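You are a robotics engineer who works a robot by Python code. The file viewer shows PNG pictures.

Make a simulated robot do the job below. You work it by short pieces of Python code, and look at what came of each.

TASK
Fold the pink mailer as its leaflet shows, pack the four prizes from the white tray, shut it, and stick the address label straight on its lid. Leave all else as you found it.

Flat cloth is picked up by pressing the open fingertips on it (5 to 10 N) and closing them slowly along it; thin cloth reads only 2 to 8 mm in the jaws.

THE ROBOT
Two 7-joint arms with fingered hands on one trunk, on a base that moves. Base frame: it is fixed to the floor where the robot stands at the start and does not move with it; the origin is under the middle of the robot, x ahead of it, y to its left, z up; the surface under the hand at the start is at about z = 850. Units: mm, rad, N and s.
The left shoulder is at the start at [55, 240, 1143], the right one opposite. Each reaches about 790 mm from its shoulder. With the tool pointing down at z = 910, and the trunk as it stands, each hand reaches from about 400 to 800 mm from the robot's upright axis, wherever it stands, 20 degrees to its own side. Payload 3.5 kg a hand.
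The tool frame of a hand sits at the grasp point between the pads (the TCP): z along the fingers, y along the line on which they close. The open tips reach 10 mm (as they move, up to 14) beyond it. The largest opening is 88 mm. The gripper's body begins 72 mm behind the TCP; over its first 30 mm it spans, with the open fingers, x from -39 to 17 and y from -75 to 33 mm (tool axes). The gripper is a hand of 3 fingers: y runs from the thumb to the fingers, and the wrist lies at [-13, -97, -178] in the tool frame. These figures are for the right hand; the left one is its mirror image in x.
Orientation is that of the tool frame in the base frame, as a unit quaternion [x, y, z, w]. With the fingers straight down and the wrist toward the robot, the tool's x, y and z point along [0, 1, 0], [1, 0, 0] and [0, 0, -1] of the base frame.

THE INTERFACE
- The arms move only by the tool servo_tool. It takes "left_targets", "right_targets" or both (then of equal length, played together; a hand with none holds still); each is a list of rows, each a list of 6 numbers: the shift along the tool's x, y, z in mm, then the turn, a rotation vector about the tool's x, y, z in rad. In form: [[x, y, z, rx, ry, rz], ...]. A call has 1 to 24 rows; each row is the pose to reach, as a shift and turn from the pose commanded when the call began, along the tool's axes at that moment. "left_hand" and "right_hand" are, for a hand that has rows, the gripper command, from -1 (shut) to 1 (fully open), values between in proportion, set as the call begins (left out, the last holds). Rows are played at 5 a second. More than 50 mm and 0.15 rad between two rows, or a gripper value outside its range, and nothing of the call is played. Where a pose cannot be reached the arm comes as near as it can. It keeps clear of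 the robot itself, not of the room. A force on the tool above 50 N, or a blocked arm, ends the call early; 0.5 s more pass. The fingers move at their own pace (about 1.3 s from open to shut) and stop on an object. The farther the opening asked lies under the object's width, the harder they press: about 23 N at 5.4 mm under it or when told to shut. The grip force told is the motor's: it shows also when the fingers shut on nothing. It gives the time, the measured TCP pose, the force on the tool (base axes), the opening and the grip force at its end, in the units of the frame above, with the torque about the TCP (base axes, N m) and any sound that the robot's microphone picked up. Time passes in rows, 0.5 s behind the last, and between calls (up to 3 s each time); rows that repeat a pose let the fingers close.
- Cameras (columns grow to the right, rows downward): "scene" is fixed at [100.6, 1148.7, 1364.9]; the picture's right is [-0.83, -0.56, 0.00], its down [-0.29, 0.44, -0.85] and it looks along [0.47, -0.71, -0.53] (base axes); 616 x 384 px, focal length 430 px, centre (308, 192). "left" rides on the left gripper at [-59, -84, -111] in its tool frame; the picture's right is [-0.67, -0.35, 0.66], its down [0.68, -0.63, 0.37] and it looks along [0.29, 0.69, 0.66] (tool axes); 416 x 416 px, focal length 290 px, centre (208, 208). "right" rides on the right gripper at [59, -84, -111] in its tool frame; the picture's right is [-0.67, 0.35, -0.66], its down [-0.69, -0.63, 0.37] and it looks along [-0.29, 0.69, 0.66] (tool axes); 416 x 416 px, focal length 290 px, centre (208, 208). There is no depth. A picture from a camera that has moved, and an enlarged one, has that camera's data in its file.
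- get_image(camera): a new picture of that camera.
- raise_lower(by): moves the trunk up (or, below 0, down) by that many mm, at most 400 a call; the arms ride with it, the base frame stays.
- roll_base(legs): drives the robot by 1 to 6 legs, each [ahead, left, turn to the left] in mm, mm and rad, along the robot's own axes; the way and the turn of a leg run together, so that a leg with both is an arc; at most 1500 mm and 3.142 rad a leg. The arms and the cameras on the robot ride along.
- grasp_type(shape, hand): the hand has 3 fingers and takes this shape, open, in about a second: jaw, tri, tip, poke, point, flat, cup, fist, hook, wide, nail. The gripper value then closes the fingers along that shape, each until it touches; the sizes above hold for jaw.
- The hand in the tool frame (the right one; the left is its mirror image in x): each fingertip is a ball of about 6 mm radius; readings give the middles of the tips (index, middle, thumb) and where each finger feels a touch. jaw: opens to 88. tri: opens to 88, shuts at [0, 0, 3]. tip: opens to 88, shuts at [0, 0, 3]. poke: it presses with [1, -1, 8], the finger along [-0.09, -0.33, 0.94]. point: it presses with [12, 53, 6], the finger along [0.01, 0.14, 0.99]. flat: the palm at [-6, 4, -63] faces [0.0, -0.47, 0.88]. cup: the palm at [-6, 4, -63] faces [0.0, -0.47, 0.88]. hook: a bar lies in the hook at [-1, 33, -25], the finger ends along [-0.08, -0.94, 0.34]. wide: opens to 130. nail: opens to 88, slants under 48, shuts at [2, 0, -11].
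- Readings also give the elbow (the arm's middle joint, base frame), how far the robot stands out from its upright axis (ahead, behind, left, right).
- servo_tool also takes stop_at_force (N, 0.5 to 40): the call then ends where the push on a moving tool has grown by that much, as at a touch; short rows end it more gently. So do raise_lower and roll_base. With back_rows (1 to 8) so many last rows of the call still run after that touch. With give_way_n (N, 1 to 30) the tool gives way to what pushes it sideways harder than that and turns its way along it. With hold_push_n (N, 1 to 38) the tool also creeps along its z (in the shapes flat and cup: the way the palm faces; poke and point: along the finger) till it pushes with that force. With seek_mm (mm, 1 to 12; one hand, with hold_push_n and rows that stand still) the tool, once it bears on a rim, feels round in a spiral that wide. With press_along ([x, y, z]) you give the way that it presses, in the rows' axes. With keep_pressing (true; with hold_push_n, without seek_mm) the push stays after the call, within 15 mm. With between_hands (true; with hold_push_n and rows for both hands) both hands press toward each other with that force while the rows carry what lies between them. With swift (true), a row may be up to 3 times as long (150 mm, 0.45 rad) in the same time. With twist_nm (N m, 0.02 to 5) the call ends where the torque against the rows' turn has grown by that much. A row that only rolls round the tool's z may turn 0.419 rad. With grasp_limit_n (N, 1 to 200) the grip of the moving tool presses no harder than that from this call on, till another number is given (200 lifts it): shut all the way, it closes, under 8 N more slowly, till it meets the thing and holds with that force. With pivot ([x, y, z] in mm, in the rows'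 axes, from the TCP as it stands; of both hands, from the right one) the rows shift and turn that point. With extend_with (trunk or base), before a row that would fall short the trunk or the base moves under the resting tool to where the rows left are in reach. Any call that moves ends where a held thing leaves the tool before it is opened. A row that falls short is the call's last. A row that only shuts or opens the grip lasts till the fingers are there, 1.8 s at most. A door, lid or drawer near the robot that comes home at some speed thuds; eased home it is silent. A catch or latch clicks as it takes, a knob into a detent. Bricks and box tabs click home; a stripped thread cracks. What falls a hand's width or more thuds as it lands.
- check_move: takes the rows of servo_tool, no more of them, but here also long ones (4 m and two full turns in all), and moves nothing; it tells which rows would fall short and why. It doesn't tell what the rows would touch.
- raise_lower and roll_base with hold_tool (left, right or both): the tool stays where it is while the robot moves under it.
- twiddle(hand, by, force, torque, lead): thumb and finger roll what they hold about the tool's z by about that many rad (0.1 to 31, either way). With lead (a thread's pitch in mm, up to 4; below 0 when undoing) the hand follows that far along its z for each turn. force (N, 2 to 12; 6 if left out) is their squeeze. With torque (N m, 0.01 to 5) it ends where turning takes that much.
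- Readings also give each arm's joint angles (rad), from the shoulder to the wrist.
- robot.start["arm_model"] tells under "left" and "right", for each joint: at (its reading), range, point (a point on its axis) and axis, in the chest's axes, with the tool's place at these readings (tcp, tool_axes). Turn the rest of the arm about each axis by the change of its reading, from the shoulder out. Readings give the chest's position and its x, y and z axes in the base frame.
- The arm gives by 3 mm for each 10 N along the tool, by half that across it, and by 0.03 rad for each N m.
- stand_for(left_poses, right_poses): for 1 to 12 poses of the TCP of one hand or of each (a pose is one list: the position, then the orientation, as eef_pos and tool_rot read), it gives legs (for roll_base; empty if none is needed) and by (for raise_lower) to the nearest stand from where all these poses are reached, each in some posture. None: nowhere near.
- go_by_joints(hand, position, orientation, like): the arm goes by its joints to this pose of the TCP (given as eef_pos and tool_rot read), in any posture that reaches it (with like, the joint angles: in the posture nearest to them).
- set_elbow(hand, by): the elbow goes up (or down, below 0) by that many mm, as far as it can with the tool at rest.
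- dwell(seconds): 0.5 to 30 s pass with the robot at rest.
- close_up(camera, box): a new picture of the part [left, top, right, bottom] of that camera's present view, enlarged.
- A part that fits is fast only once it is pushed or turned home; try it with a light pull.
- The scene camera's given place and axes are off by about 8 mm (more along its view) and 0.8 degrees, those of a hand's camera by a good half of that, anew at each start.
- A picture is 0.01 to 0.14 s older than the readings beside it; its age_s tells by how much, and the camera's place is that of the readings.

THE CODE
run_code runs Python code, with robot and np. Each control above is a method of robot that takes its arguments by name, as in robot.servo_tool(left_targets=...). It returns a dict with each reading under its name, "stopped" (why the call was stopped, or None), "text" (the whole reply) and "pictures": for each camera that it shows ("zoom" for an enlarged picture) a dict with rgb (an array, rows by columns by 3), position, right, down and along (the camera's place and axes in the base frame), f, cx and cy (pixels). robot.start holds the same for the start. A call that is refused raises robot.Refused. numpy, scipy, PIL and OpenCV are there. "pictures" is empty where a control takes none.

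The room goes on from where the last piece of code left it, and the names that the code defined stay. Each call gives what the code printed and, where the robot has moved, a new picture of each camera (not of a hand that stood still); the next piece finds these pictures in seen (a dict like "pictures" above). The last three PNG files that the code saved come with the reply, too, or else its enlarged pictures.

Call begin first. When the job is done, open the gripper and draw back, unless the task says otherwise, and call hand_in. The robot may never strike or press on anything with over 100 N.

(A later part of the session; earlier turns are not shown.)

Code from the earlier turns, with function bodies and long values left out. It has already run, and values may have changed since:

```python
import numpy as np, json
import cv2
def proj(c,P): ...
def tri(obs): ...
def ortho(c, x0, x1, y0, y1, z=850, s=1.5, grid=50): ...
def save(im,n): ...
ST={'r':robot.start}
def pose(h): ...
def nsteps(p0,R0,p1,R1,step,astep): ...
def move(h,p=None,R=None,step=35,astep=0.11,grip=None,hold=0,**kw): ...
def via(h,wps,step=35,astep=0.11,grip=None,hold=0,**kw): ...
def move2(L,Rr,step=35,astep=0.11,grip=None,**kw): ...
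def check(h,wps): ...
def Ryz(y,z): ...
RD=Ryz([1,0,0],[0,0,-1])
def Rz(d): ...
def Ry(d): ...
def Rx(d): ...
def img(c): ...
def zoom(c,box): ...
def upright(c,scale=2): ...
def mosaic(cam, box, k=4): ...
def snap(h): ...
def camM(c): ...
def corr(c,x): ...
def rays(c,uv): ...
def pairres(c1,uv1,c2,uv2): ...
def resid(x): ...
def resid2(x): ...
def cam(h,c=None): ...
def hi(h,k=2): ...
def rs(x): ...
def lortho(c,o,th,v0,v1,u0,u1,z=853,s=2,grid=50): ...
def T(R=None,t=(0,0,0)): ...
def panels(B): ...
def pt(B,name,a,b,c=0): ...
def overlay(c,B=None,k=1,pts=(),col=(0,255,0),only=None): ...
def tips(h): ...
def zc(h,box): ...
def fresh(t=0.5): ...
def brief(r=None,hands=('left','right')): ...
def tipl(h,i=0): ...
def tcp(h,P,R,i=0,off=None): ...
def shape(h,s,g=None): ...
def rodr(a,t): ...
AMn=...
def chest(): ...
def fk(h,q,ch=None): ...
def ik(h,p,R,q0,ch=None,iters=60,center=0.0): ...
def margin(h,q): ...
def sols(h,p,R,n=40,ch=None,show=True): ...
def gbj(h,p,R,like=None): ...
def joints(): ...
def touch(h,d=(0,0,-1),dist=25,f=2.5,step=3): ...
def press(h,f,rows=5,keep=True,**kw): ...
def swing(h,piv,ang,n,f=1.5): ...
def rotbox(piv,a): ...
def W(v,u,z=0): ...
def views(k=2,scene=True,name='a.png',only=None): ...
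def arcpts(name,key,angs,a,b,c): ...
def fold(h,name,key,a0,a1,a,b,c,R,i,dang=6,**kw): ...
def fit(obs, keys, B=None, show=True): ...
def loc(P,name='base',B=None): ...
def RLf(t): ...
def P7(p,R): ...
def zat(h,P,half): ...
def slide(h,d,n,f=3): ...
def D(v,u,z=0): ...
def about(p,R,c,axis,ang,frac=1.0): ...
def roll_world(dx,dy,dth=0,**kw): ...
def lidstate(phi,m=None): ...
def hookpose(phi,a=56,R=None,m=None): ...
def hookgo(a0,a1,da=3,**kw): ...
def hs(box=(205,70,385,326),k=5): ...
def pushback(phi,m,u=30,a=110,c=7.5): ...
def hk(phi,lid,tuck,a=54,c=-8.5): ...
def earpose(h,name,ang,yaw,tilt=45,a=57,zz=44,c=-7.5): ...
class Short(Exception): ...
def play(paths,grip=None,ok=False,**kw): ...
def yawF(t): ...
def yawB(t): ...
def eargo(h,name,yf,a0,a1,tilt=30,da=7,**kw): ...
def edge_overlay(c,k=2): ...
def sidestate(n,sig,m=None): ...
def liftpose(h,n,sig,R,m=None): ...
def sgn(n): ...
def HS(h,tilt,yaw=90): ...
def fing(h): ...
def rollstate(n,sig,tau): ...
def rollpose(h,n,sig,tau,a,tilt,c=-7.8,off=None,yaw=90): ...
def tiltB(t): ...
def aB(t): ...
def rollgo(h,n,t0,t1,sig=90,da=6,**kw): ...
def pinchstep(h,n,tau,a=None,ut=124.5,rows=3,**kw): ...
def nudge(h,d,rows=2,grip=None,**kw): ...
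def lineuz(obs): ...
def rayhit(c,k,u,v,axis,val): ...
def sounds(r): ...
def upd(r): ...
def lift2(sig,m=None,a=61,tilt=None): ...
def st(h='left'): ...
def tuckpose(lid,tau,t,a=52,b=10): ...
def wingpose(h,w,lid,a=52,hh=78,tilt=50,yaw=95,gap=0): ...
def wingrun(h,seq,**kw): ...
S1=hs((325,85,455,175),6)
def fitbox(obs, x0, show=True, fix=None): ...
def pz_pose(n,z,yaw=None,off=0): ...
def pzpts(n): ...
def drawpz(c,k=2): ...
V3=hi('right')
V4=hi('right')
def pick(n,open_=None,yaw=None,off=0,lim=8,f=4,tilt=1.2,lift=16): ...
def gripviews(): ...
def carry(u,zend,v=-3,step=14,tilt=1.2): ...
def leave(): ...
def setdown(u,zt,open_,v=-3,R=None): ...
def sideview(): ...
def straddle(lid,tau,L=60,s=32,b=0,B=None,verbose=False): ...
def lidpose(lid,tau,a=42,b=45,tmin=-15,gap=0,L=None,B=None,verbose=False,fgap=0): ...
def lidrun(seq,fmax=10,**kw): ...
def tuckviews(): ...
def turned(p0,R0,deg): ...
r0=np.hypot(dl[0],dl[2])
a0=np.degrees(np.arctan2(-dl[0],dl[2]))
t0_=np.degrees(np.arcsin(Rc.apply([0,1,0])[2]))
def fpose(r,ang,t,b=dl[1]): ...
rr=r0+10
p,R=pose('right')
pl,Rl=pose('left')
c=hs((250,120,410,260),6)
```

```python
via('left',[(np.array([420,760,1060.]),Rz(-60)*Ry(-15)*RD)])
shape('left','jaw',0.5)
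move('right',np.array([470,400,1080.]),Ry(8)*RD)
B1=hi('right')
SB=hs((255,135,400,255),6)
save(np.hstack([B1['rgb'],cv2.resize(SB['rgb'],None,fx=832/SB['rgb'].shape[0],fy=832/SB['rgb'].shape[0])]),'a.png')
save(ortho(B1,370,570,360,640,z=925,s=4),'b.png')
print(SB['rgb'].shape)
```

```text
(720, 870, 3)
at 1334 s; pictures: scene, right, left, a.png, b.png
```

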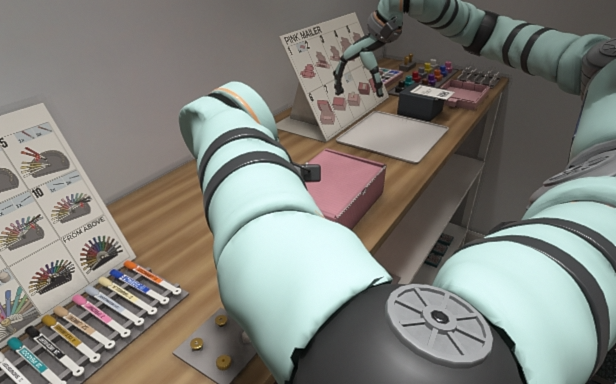

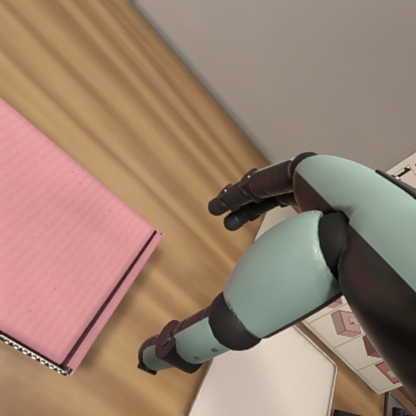

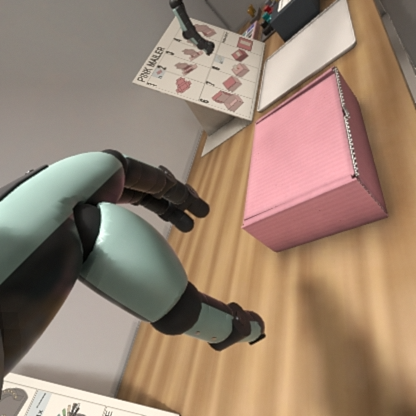

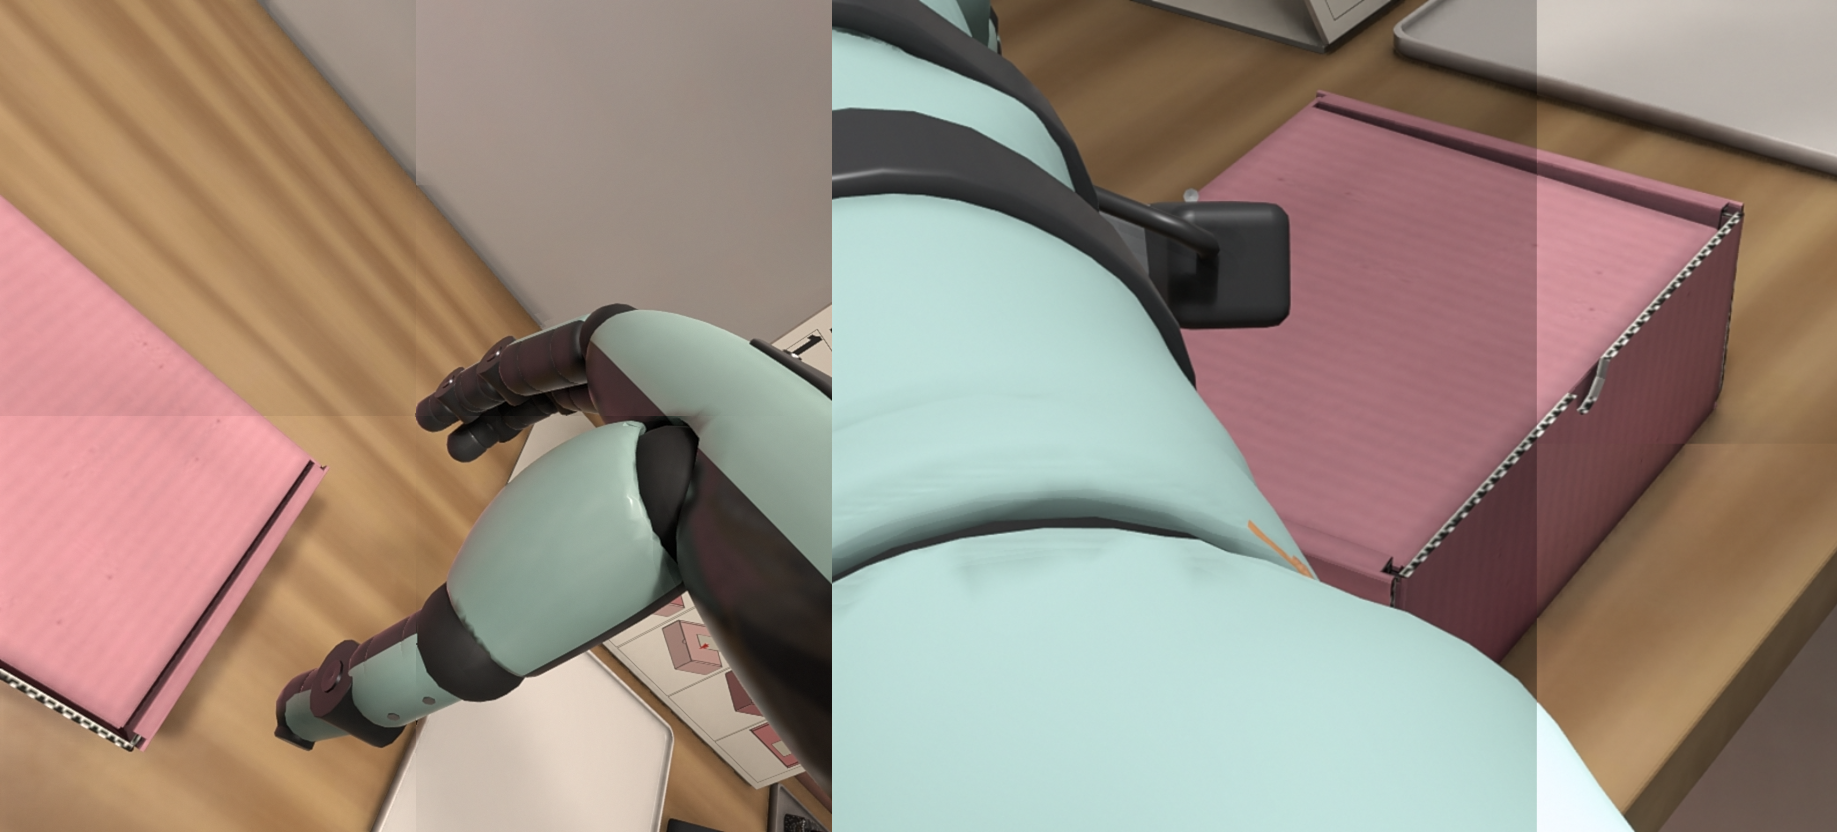

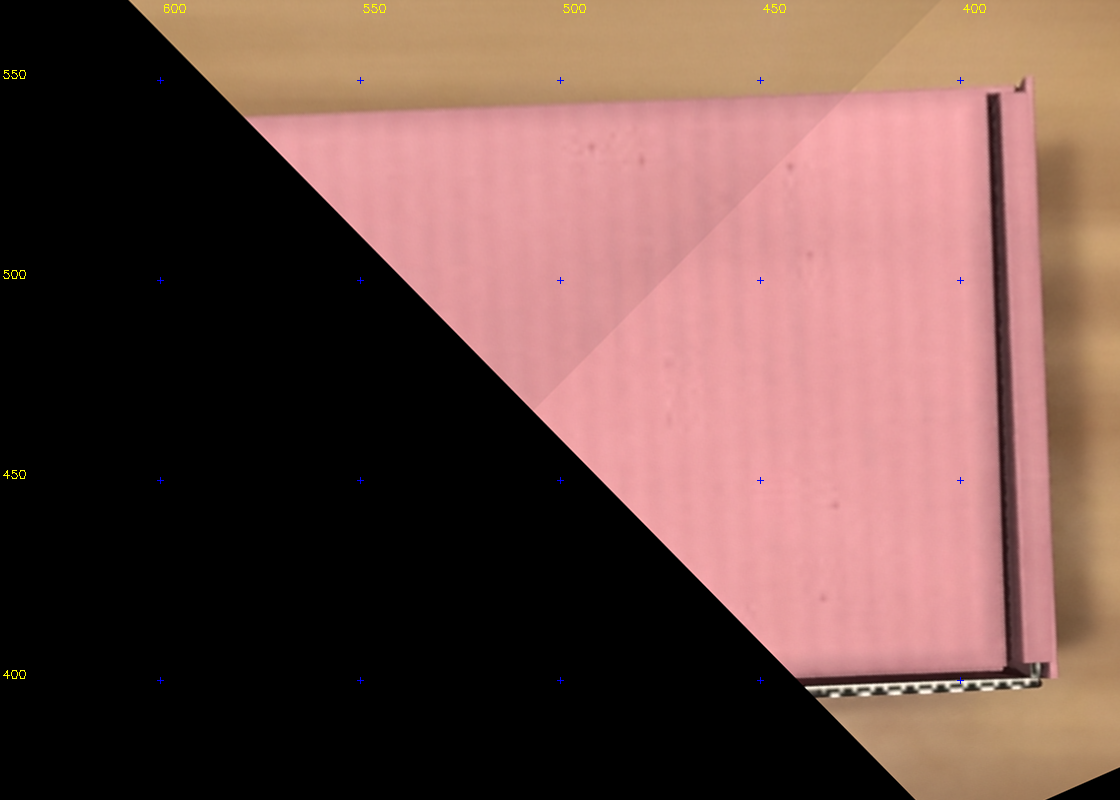

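```python
roll_world(-35,-400,0)
move('right',np.array([470,-200,1060.]),Ry(5)*RD)
L1=hi('right')
move('right',np.array([400,-200,1000.]),Ry(-15)*RD)
L2=hi('right')
save(np.hstack([L1['rgb'],L2['rgb']]),'a.png')
SL=hs((390,72,470,126),6)
save(SL['rgb'],'b.png')
brief();joints()
```

```text
roll None [-63.2, 140.9, 0.006]
t=1340.2 stopped=None
 left: p=[383.6, 376.9, 1057.8] y=[0.48, -0.84, 0.26] z=[0.13, -0.23, -0.97] F=[-0.2, 0.7, 0.0] gap=63.5 gf=0.0 touch=None
 right: p=[401.5, -199.2, 1000.0] y=[0.97, -0.0, 0.26] z=[0.26, -0.0, -0.97] F=[1.0, 0.1, 0.6] gap=75.2 gf=0.1 touch=None
left [0.986, 1.703, -0.726, 2.087, -1.155, 0.836, 2.361] elbow [83.3, 664.9, 1204.8]
right [0.244, 1.141, 0.155, 2.323, 1.281, -1.606, 1.171] elbow [54.7, -376.2, 1024.4]
at 1340 s; pictures: scene, right, left, a.png, b.png
```

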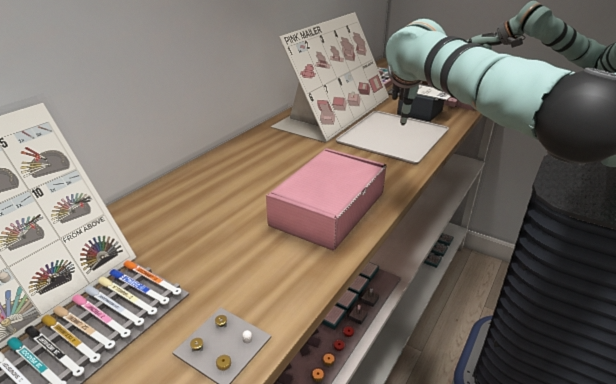

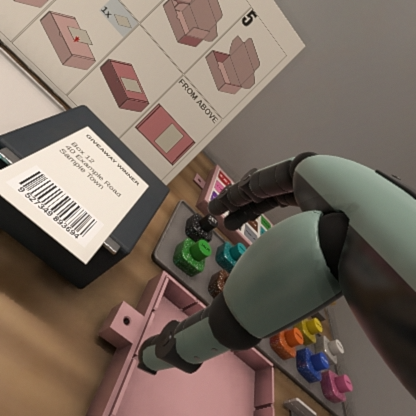

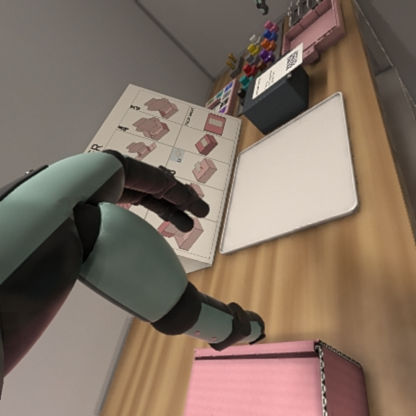

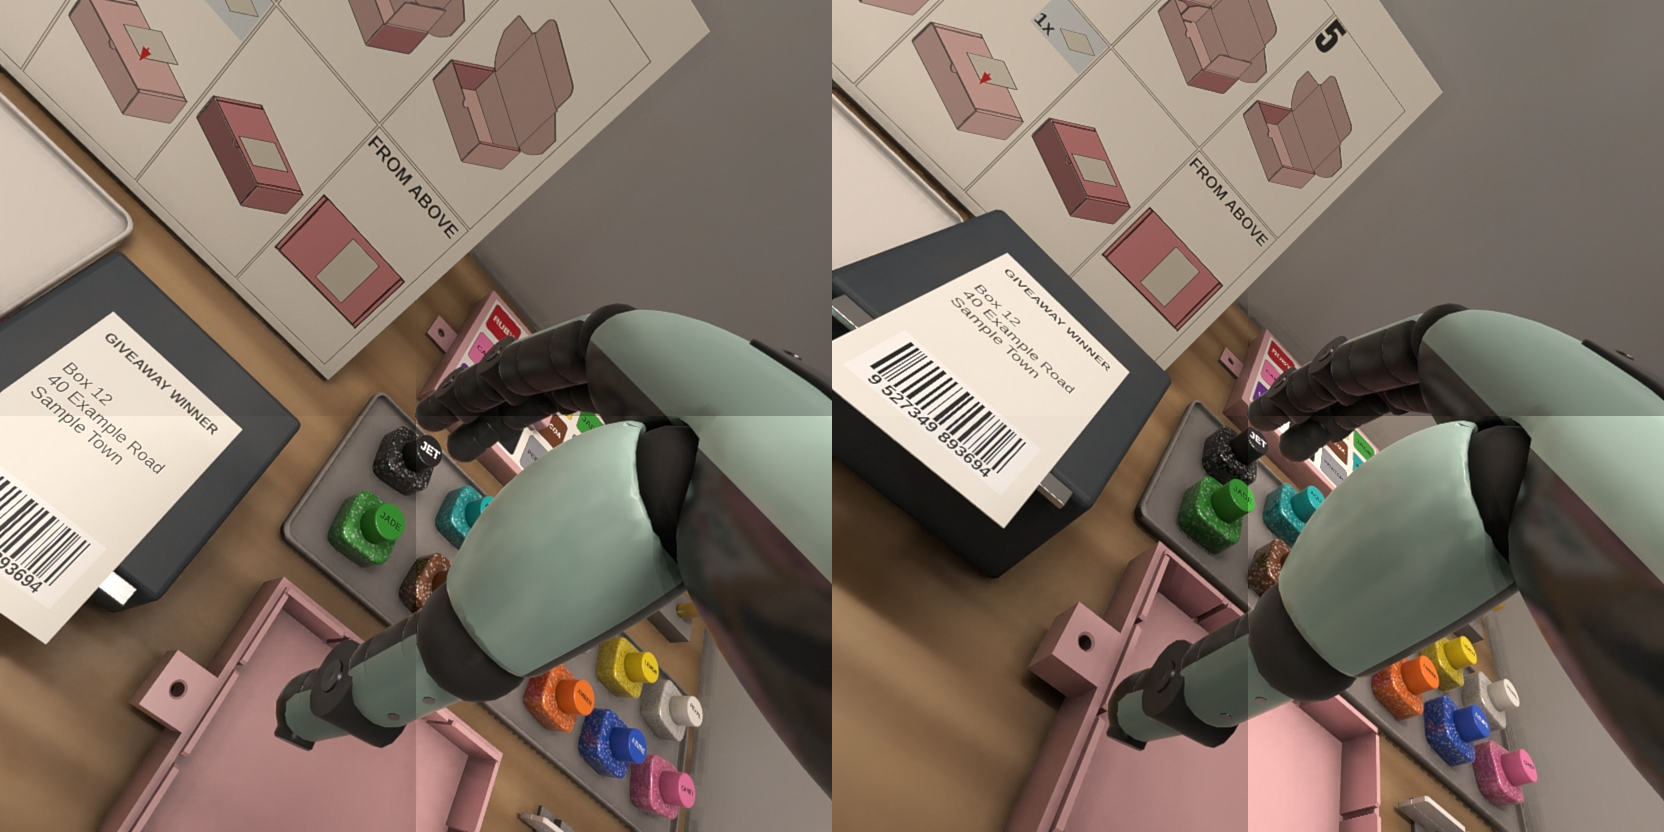

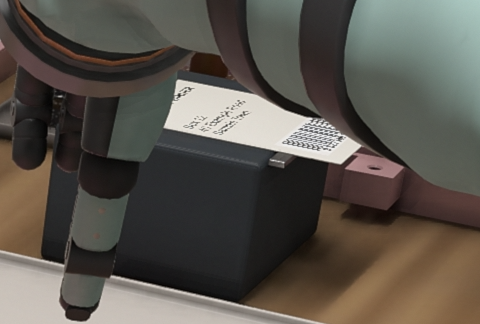

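```python
fresh(0.5)
brief()
```

```text
t=1340.7 stopped=None
 left: p=[383.0, 376.7, 1058.0] y=[0.48, -0.84, 0.26] z=[0.13, -0.23, -0.96] F=[0.25, 0.19, -0.07] gap=63.5 gf=0.1 touch=None
 right: p=[401.2, -199.3, 1000.2] y=[0.97, -0.0, 0.26] z=[0.26, -0.0, -0.97] F=[-0.21, -0.29, 0.07] gap=75.2 gf=0.1 touch=None
at 1341 s; pictures: scene
```

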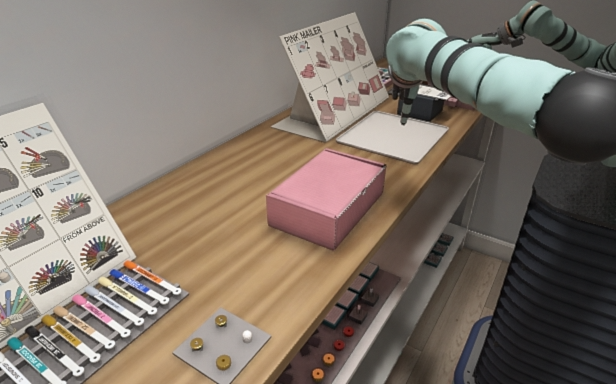

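```python
save(np.hstack([L1['rgb'],L2['rgb']]),'a.png')
save(S1['rgb'],'b.png')
save(np.hstack([V3['rgb'],V4['rgb']]),'c.png')
for n,c in [('L1',L1),('L2',L2),('V3',V3),('V4',V4)]: print(n,np.round(c['position']),np.round(c['along'],2),c['rgb'].shape)
```

```text
L1 [ 394. -145. 1180.] [ 0.6 -0.3 -0.7] (832, 832, 3)
L2 [ 293. -144. 1087.] [ 0.8 -0.3 -0.5] (832, 832, 3)
V3 [ 358.   61. 1112.] [ 0.7 -0.3 -0.7] (832, 832, 3)
V4 [ 380.  -18. 1119.] [ 0.5 -0.3 -0.8] (832, 832, 3)
at 1341 s; pictures: a.png, b.png, c.png
```

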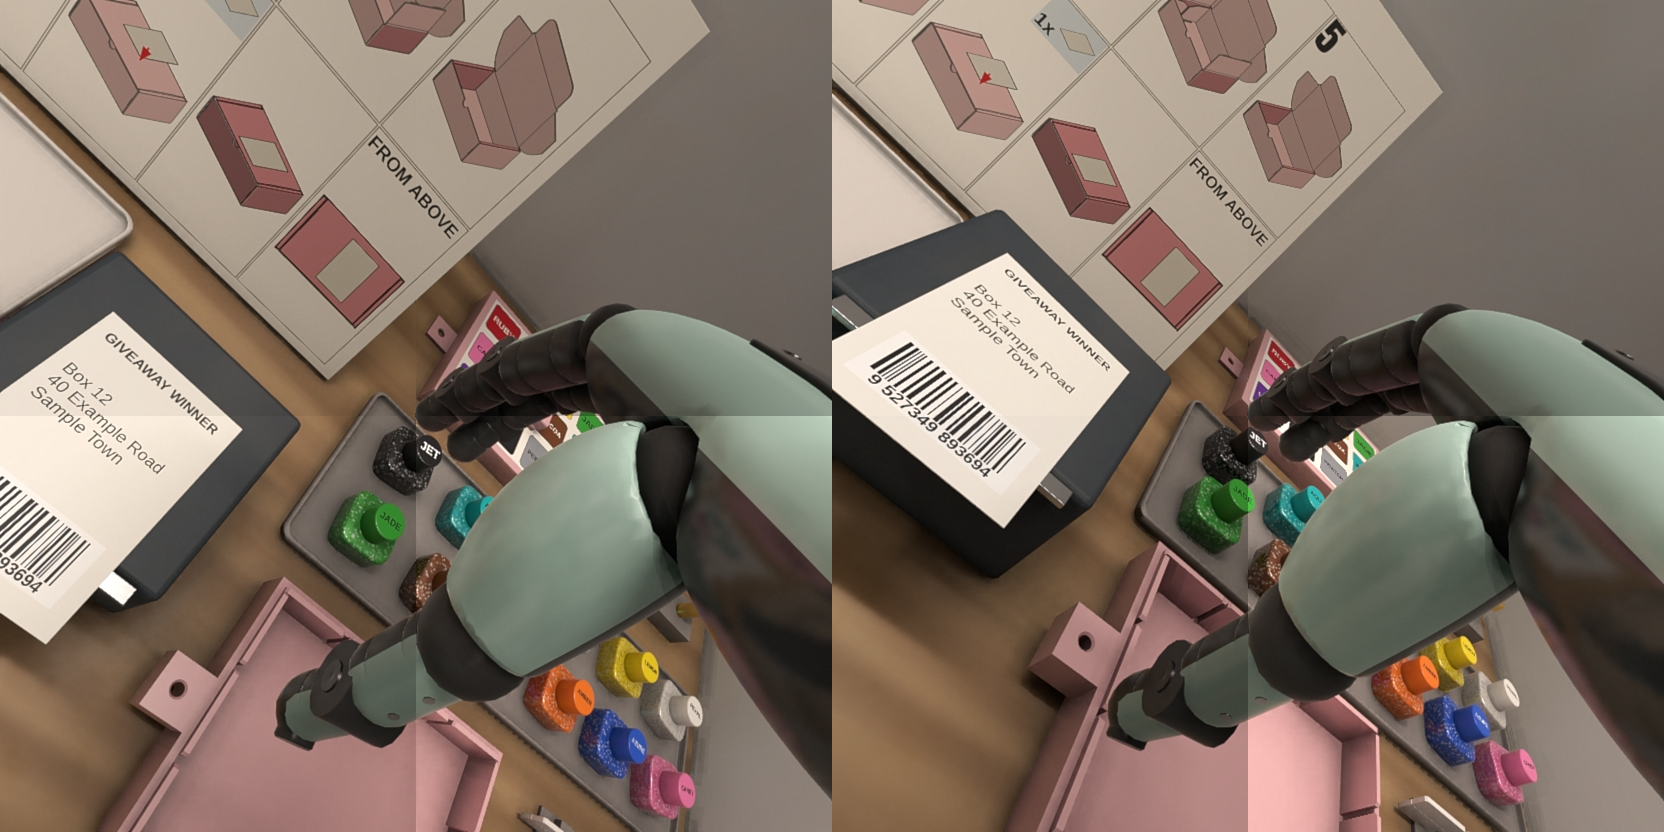

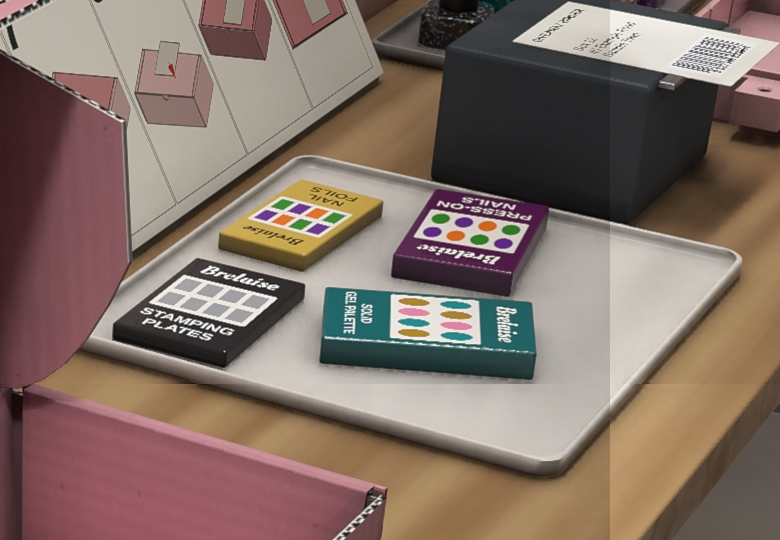

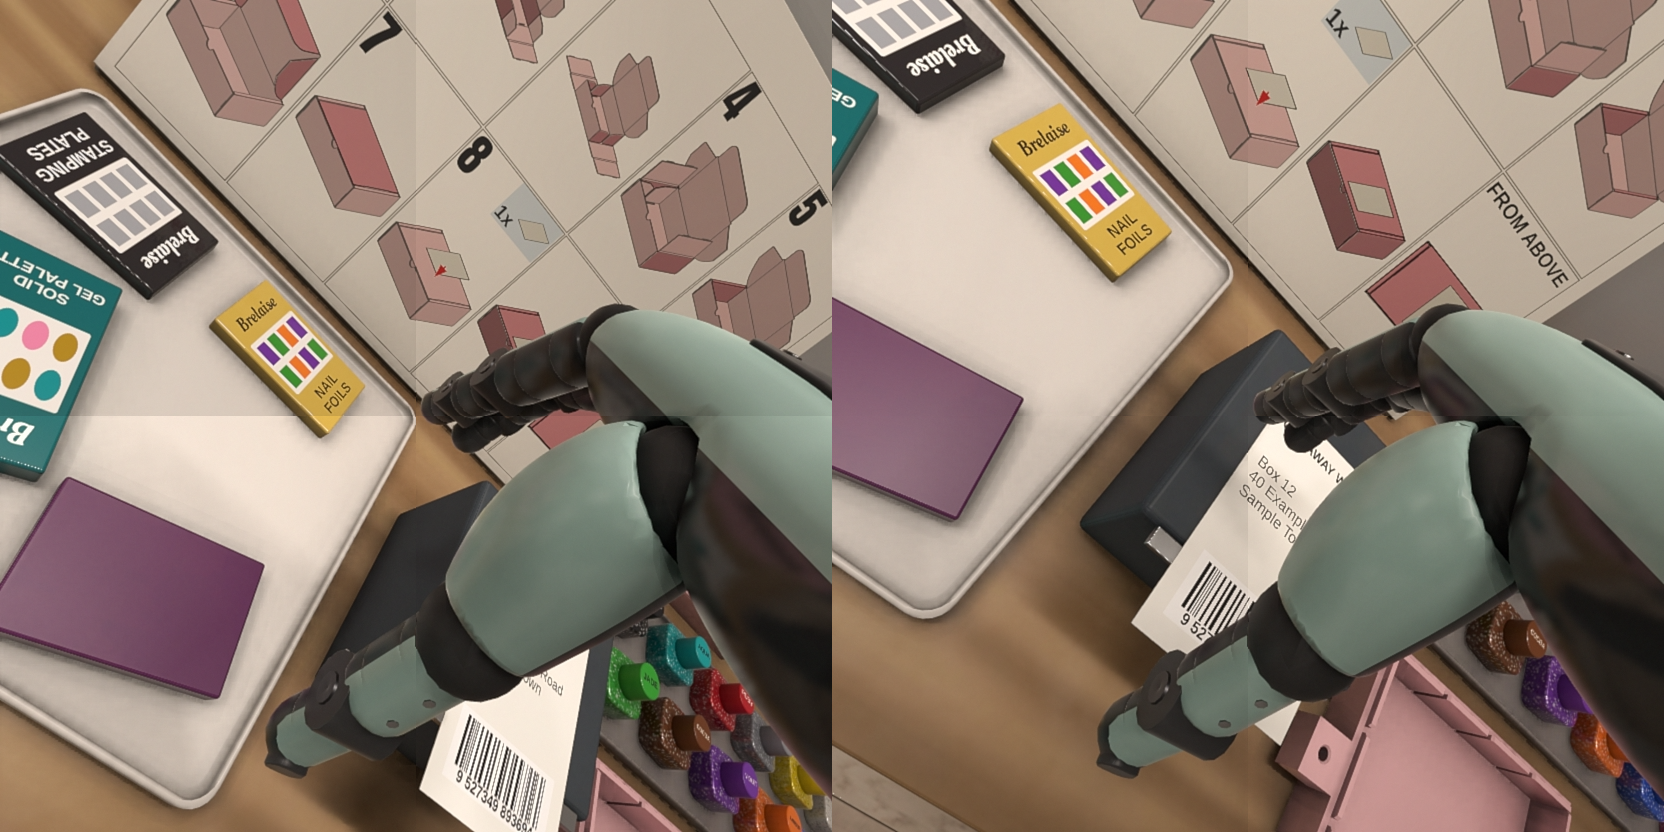

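```python
obs=[(L1,(1,1),(113,311)),(L1,(1,-1),(242,430)),(L1,(-1,-1),(46,643)),
(L2,(1,1),(176,253)),(L2,(1,-1),(298,373)),(L2,(-1,-1),(172,528)),
(V3,(-1,1),(420,790)),(V4,(-1,1),(299,624)),
(S1,(1,-1),(584,1)),(S1,(1,1),(513,41)),(S1,(-1,1),(735,86))]
q=fitbox(obs,[480,-130,0,110,70,930])
q2=fitbox(obs[:8],[480,-130,0,110,70,930])
for s in [(1,1),(1,-1),(-1,-1),(-1,1)]:
    o=[(c,*px) for c,ss,px in obs if ss==s]
    print(s,tri(o))
save(ortho(L1,380,620,-250,-40,z=q[5],s=4),'a.png')
save(ortho(L2,380,620,-250,-40,z=q[5],s=4),'b.png')
```

```text
[ 474.6 -129.3   -0.9  113.4   76.7  925.5] rms 1.2
[ 475.1 -129.2   -0.8  114.2   76.5  925.6] rms 0.41
(1, 1) (array([533.4, -91.6, 924.1]), [np.float64(0.45313660462786076), np.float64(1.157254050983208), np.float64(1.2313079259021953)])
(1, -1) (array([ 527.1, -168.1,  927. ]), [np.float64(3.0474704310185694), np.float64(1.4614482053600988), np.float64(4.382940829427645)])
(-1, -1) (array([ 417.7, -166.6,  926.3]), [np.float64(0.23879173798398684), np.float64(0.23879173798399145)])
(-1, 1) (array([418.2, -91.3, 922.9]), [np.float64(0.861778997460356), np.float64(0.3715550457694192), np.float64(0.9594224775179337)])
at 1341 s; pictures: a.png, b.png
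```

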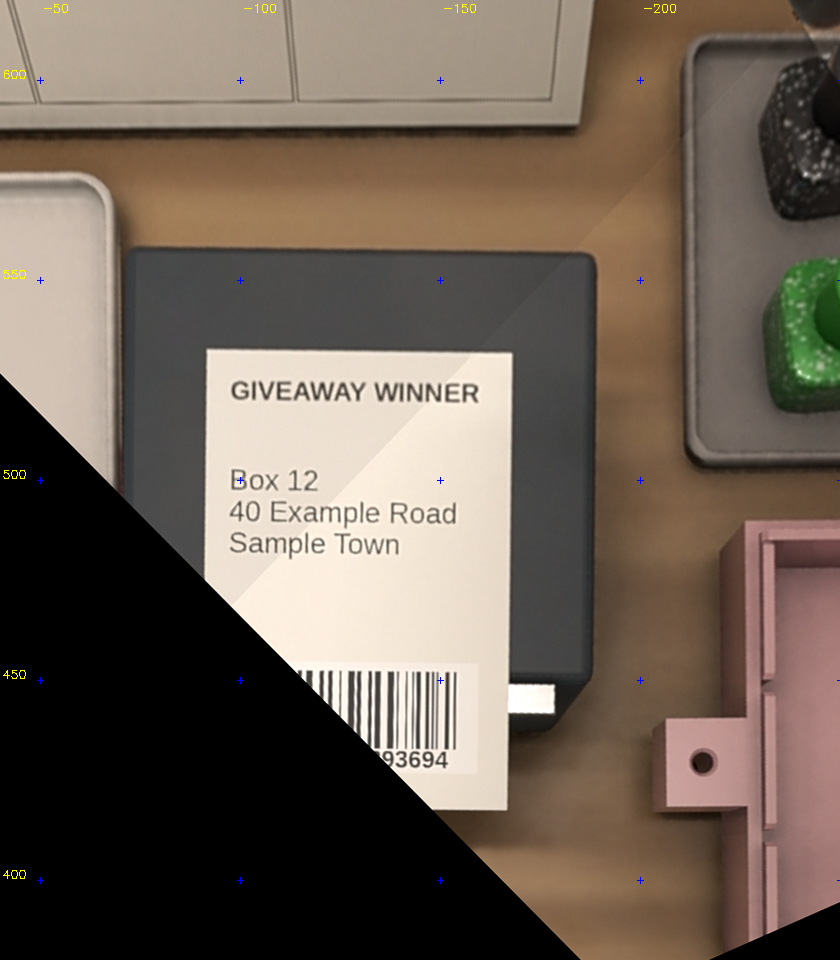

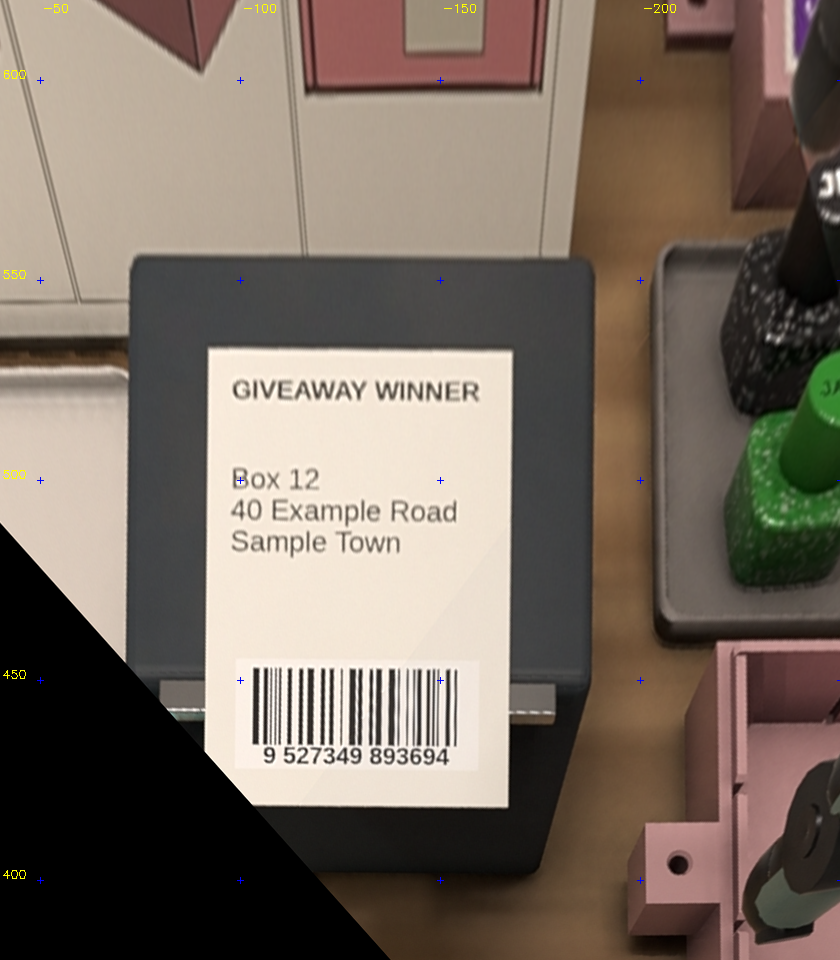

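```python
LAB=q2.copy()
joints()
print(AMn['right']['rng'])
for t in (80,72,60,45):
    print('tilt',t)
    sols('right',[426,-129,926 if t>65 else 950],Ry(-t)*RD,n=60)
```

```text
left [0.986, 1.703, -0.726, 2.089, -1.155, 0.836, 2.361] elbow [81.7, 665.0, 1204.4]
right [0.244, 1.143, 0.155, 2.323, 1.283, -1.606, 1.173] elbow [57.2, -373.5, 1024.5]
[[-1.2  3. ]
 [-0.4  2.6]
 [-2.6  2.6]
 [ 0.   2.5]
 [-2.9  2.9]
 [-2.9  2.9]
 [-3.   3. ]]
tilt 80
   [-0.1, 0.17, -0.01, 1.96, 0.22, 0.37, -0.26] margin 0.55 elbow [ -52.8 -151.8  846.2]
   [-0.05, 0.53, -0.28, 1.97, 0.97, 0.69, -0.99] margin 0.55 elbow [ -32.7 -247.3  877.4]
   [0.41, 1.1, -1.05, 1.99, 1.22, 1.57, -1.41] margin 0.52 elbow [  84.4 -349.3  992.2]
   [0.13, 0.88, -0.64, 1.98, -1.32, -1.16, 2.5] margin 0.50 elbow [  22.1 -321.3  935.6]
   [-0.09, 0.0, 0.11, 1.96, -0.43, 0.38, 0.31] margin 0.40 elbow [ -50.3 -104.6  841.5]
   [-0.02, -0.27, 0.34, 1.97, 2.26, -0.6, -2.02] margin 0.13 elbow [-30.3 -29.4 848. ]
   [1.25, 1.08, -2.13, 1.99, -0.06, -2.55, -2.88] margin 0.13 elbow [ 219.9 -308.7 1095. ]
tilt 72
   [-0.11, 0.13, 0.03, 2.07, 0.29, 0.1, -0.2] margin 0.44 elbow [ -57.2 -141.7  845.3]
   [-0.11, 0.05, 0.08, 2.07, -0.7, 0.11, 0.74] margin 0.44 elbow [ -56.  -119.6  842.9]
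   [-0.06, 0.56, -0.26, 2.07, 1.39, 0.57, -1.31] margin 0.44 elbow [ -36.8 -255.7  882.6]
   [0.09, 0.9, -0.56, 2.08, -1.15, -1.02, 2.28] margin 0.43 elbow [  12.2 -326.   939.6]
   [0.13, 0.95, -0.63, 2.08, 1.45, 1.1, -1.42] margin 0.43 elbow [  22.4 -334.   950.2]
   [0.52, 1.2, -1.16, 2.1, 1.42, 1.59, -1.48] margin 0.41 elbow [  99.8 -360.8 1024.4]
   [-0.09, -0.1, 0.18, 2.07, 1.92, -0.27, -1.76] margin 0.30 elbow [-49.4 -77.5 842.3]
   [1.4, 1.09, -2.28, 2.09, 0.05, -2.48, -2.88] margin 0.12 elbow [ 231.4 -302.9 1126.7]
tilt 60
   [-0.06, 0.15, 0.06, 2.26, 0.18, -0.43, 0.21] margin 0.25 elbow [ -41.7 -147.6  844.1]
   [0.01, 0.77, -0.29, 2.27, -0.61, -0.77, 1.58] margin 0.24 elbow [ -10.9 -303.6  916.4]
   [0.23, 1.14, -0.65, 2.28, 1.92, 1.18, -1.7] margin 0.23 elbow [  47.8 -364.2 1001.6]
   [0.34, 1.23, -0.8, 2.29, -0.54, -1.29, 2.22] margin 0.23 elbow [  67.4 -372.1 1027.2]
   [0.87, 1.38, -1.45, 2.3, 1.77, 1.65, -1.55] margin 0.21 elbow [ 131.8 -370.9 1102. ]
   [0.02, -0.28, 0.33, 2.27, -2.58, 0.67, 2.13] margin 0.12 elbow [-17.1 -26.6 848. ]
   [1.73, 1.12, -2.52, 2.28, 0.17, -2.29, -2.92] margin 0.04 elbow [ 240.8 -289.3 1200.9]
tilt 45
   [0.05, 0.53, -0.07, 2.36, 0.18, -0.98, 0.84] margin 0.16 elbow [  -1.  -250.4  878. ]
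   [0.06, 0.16, 0.11, 2.36, 0.39, -0.99, 0.34] margin 0.15 elbow [  -4.  -152.4  842.9]
   [0.18, 1.06, -0.4, 2.37, -0.03, -1.13, 1.61] margin 0.15 elbow [  40.8 -355.5  984.2]
   [0.54, 1.39, -0.89, 2.39, 2.34, 1.32, -1.77] margin 0.13 elbow [  93.2 -382.1 1082.1]
   [0.64, 1.42, -1.0, 2.39, -0.06, -1.36, 2.19] margin 0.12 elbow [ 101.9 -382.  1097. ]
   [1.05, 1.49, -1.5, 2.4, 2.24, 1.47, -1.56] margin 0.11 elbow [ 133.5 -373.8 1145.1]
   [-1.15, 2.57, 0.6, 2.27, 2.27, 1.67, -1.11] margin 0.00 elbow [ 187.7 -289.8 1250. ]
at 1341 s; pictures: none, as the robot has not moved
```

```python
move('right',[401,-170,1020],Ry(-25)*RD)
roll_world(-50,0)
RL=Rz(-0.8)*Ry(-75)*RD
print(check('right',[([385,-130,990],RL),([390,-128.5,928],RL),([426,-128.5,926],RL)]))
brief()
```

```text
roll None [-113.4, 141.9, 0.009]
every row is in reach
right fingertips at the last pose, as now bent (base frame): [[440.0, -123.0, 968.0], [440.0, -137.0, 969.0], [416.0, -128.0, 883.0]]
t=1344.3 stopped=None
 left: p=[331.3, 376.4, 1057.4] y=[0.48, -0.84, 0.26] z=[0.13, -0.23, -0.96] F=[-0.1, 0.1, 0.44] gap=63.5 gf=0.0 touch=None
 right: p=[351.1, -172.1, 1019.0] y=[0.91, -0.0, 0.43] z=[0.43, -0.0, -0.91] F=[-0.04, -0.05, 0.5] gap=75.2 gf=0.1 touch=None
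at 1344 s; pictures: scene, right, left
```

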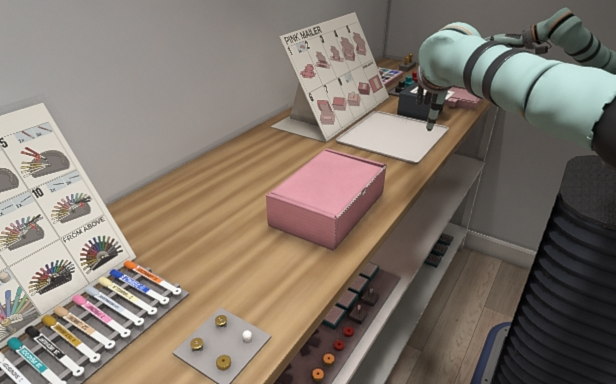

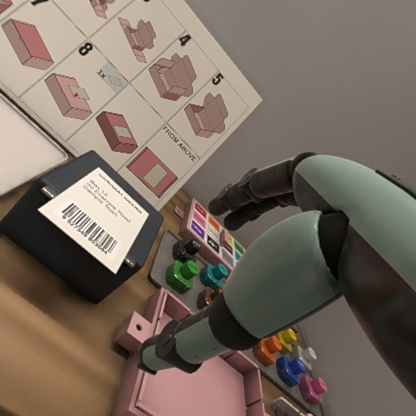

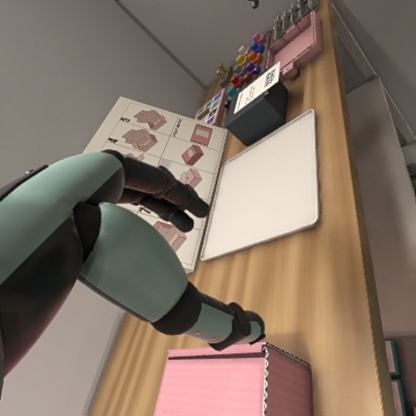

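```python
L3=hi('right')
via('right',[([365,-135,1000],RL),([380,-128.5,945],RL)],grip=30/44-1,step=25,astep=0.1)
move('right',[385,-128.5,928],RL,step=8,stop_at_force=6,ok=True)
fresh(0.5); brief(); joints(); print(tips('right'))
def labpts(q=None):
    q=LAB if q is None else q
    t=np.radians(q[2]); d=np.array([np.cos(t),np.sin(t),0]); n=np.array([-np.sin(t),np.cos(t),0])
    return np.array([np.array([q[0],q[1],q[5]])+a*q[3]/2*d+b*q[4]/2*n for a,b in [(1,1),(1,-1),(-1,-1),(-1,1)]])
def drawpoly(c,P,im=None,col=(0,255,0),pts=()):
    im=c['rgb'].copy() if im is None else im
    uv=(proj(c,P)-0.5)*16
    cv2.polylines(im,[uv.astype(np.int32)],True,col,1,cv2.LINE_AA,4)
    for Q in pts:
        u=proj(c,Q); cv2.circle(im,(int(u[0]),int(u[1])),max(2,int(6*c['f']/((Q-c['position'])@c['along']))),(255,255,0),1,cv2.LINE_AA)
    return im
L4=hi('right'); LL=zat('left',np.array([430,-129,925.]),50)
save(np.hstack([drawpoly(L3,labpts()),drawpoly(L4,labpts(),pts=tips('right'))]),'a.png')
save(drawpoly(LL,labpts(),pts=tips('right')),'b.png')
```

```text
t=1349.4 stopped=None
 left: p=[333.1, 376.7, 1057.0] y=[0.48, -0.84, 0.26] z=[0.13, -0.23, -0.96] F=[-0.2, 0.2, -0.25] gap=63.5 gf=0.1 touch=None
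 right: p=[385.3, -128.7, 928.8] y=[0.25, -0.0, 0.97] z=[0.97, -0.01, -0.25] F=[0.09, 0.27, 0.19] gap=29.1 gf=0.1 touch=None
left [0.988, 1.703, -0.726, 2.087, -1.155, 0.838, 2.361] elbow [34.0, 664.2, 1203.8]
right [-0.066, -0.023, 0.133, 2.018, -0.749, 0.223, 0.689] elbow [-95.7, -95.3, 843.5]
[[ 394.4 -123.1  947.9]
 [ 395.  -137.9  947.2]
 [ 383.7 -128.9  908. ]]
at 1349 s; pictures: scene, right, a.png, b.png
```

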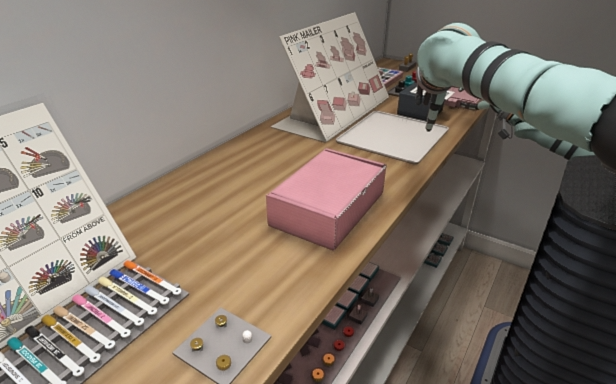

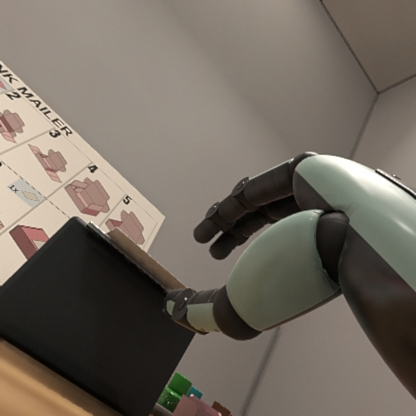

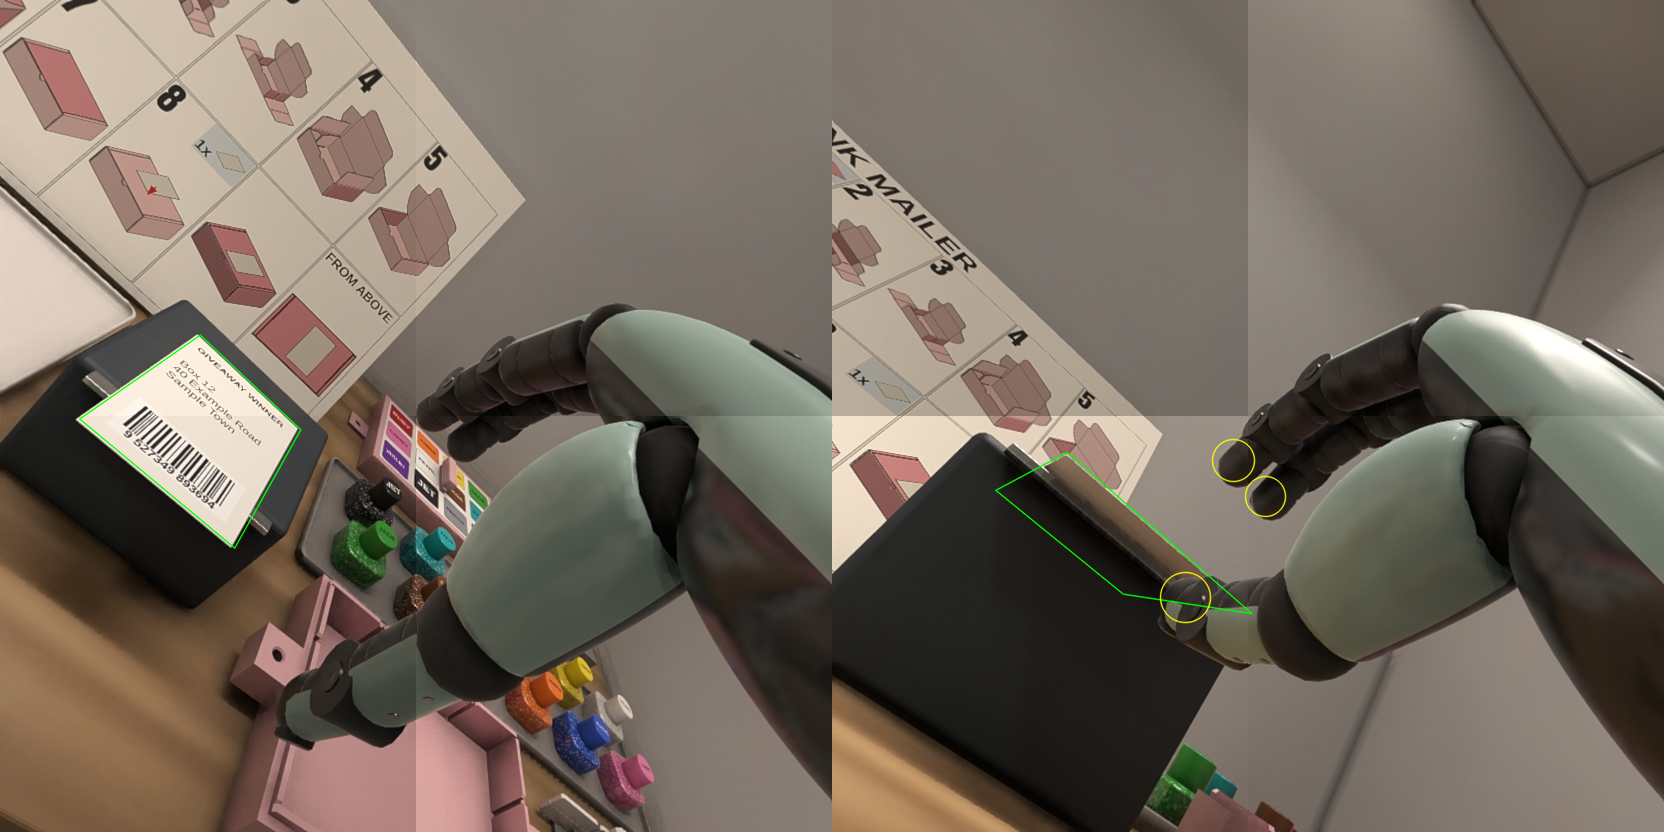

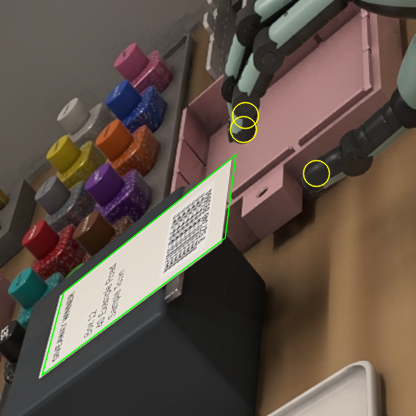

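```python
move('right',[427,-128.5,926.4],RL,step=5,stop_at_force=4,ok=True)
fresh(0.5); brief(hands=['right'])
p,R=pose('right')
move('right',p,R,grip=10/44-1,hold=3)
fresh(0.5); brief(hands=['right']); print(tips('right'))
L4=hi('right'); LL=zat('left',np.array([430,-129,925.]),40)
save(drawpoly(L4,labpts(),pts=tips('right')),'a.png')
save(drawpoly(LL,labpts(),pts=tips('right')),'b.png')
```

```text
t=1352.1 stopped=None
 right: p=[427.4, -129.2, 923.2] y=[0.26, -0.0, 0.96] z=[0.96, -0.01, -0.26] F=[-0.2, -0.06, 0.06] gap=29.1 gf=0.0 touch=None
t=1354.2 stopped=None
 right: p=[427.4, -129.2, 923.2] y=[0.26, -0.0, 0.96] z=[0.96, -0.01, -0.26] F=[-0.09, 0.05, -0.06] gap=9.4 gf=0.1 touch=None
[[ 434.4 -123.6  932.8]
 [ 433.1 -138.   933.3]
 [ 426.  -129.6  909.8]]
at 1354 s; pictures: scene, right, a.png, b.png
```

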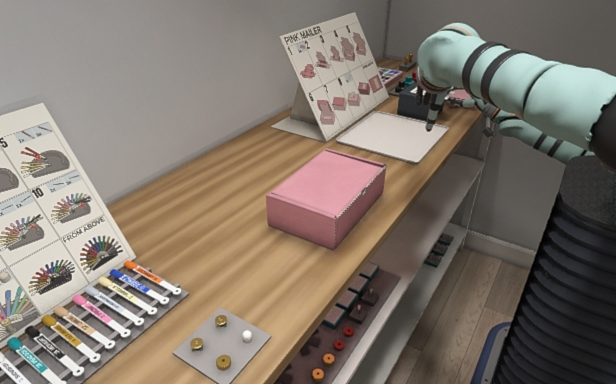

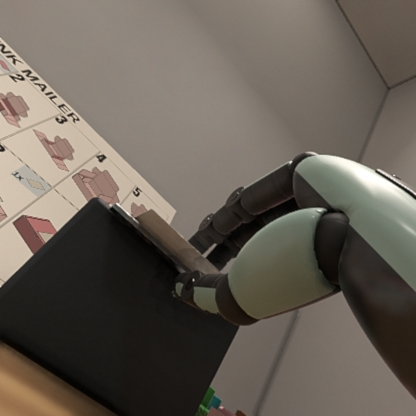

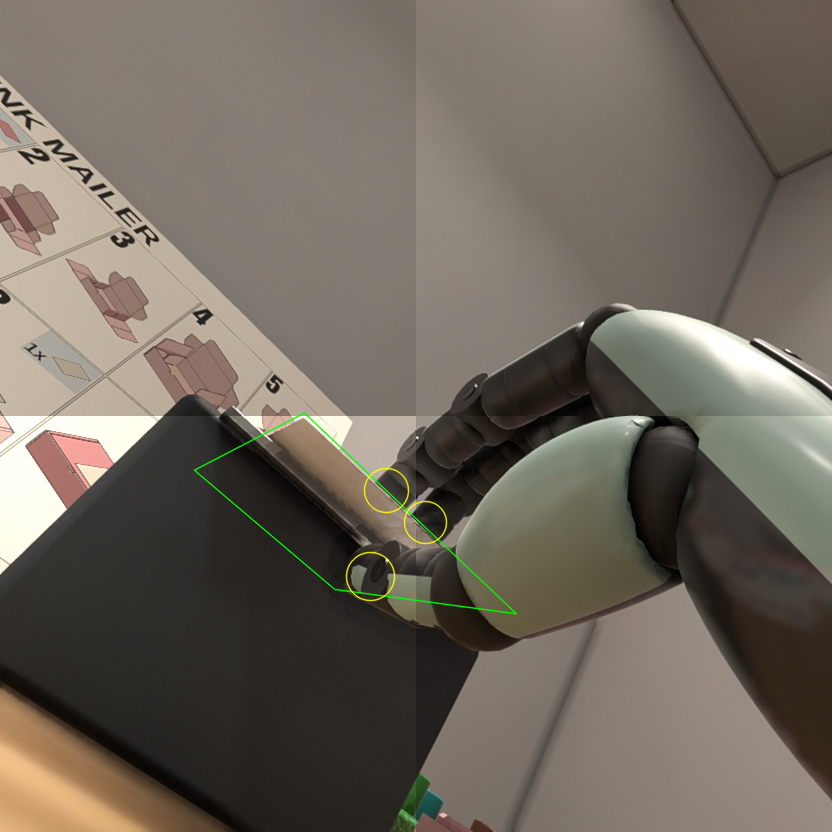

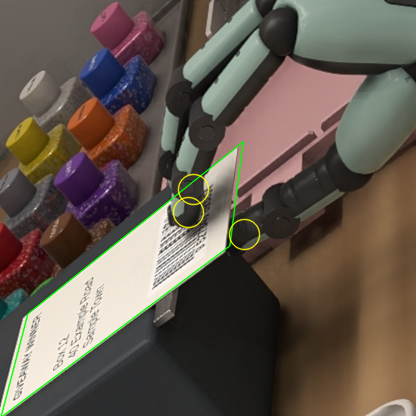

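```python
p,R=pose('right')
move('right',p+[0,0,3.3],R,hold=2)
fresh(0.5); brief(hands=['right']); print(tips('right'))
p,R=pose('right')
move('right',p,R,grip=-1,hold=5,grasp_limit_n=15)
fresh(0.5); brief(hands=['right']); print(tips('right'))
L4=hi('right'); LL=zat('left',np.array([430,-129,925.]),40)
save(drawpoly(L4,labpts(),pts=tips('right')),'a.png')
save(drawpoly(LL,labpts(),pts=tips('right')),'b.png')
```

```text
t=1355.4 stopped=None
 right: p=[426.7, -129.6, 927.4] y=[0.26, -0.0, 0.97] z=[0.97, -0.01, -0.26] F=[-0.12, 0.13, 0.27] gap=9.4 gf=0.1 touch=None
[[ 433.7 -124.   937. ]
 [ 432.4 -138.5  937.5]
 [ 425.3 -130.   914. ]]
t=1357.5 stopped=None
 right: p=[427.1, -129.5, 927.5] y=[0.26, -0.0, 0.97] z=[0.97, -0.02, -0.26] F=[1.43, 0.37, 0.35] gap=0.1 gf=14.9 touch=[[4.1, 0.4, 4.1], [-8.5, 0.1, 4.4], [0.5, -1.6, 1.4]]
[[ 430.7 -126.2  929.9]
 [ 430.6 -137.2  929.2]
 [ 428.1 -129.8  922.1]]
at 1358 s; pictures: scene, right, a.png, b.png
```

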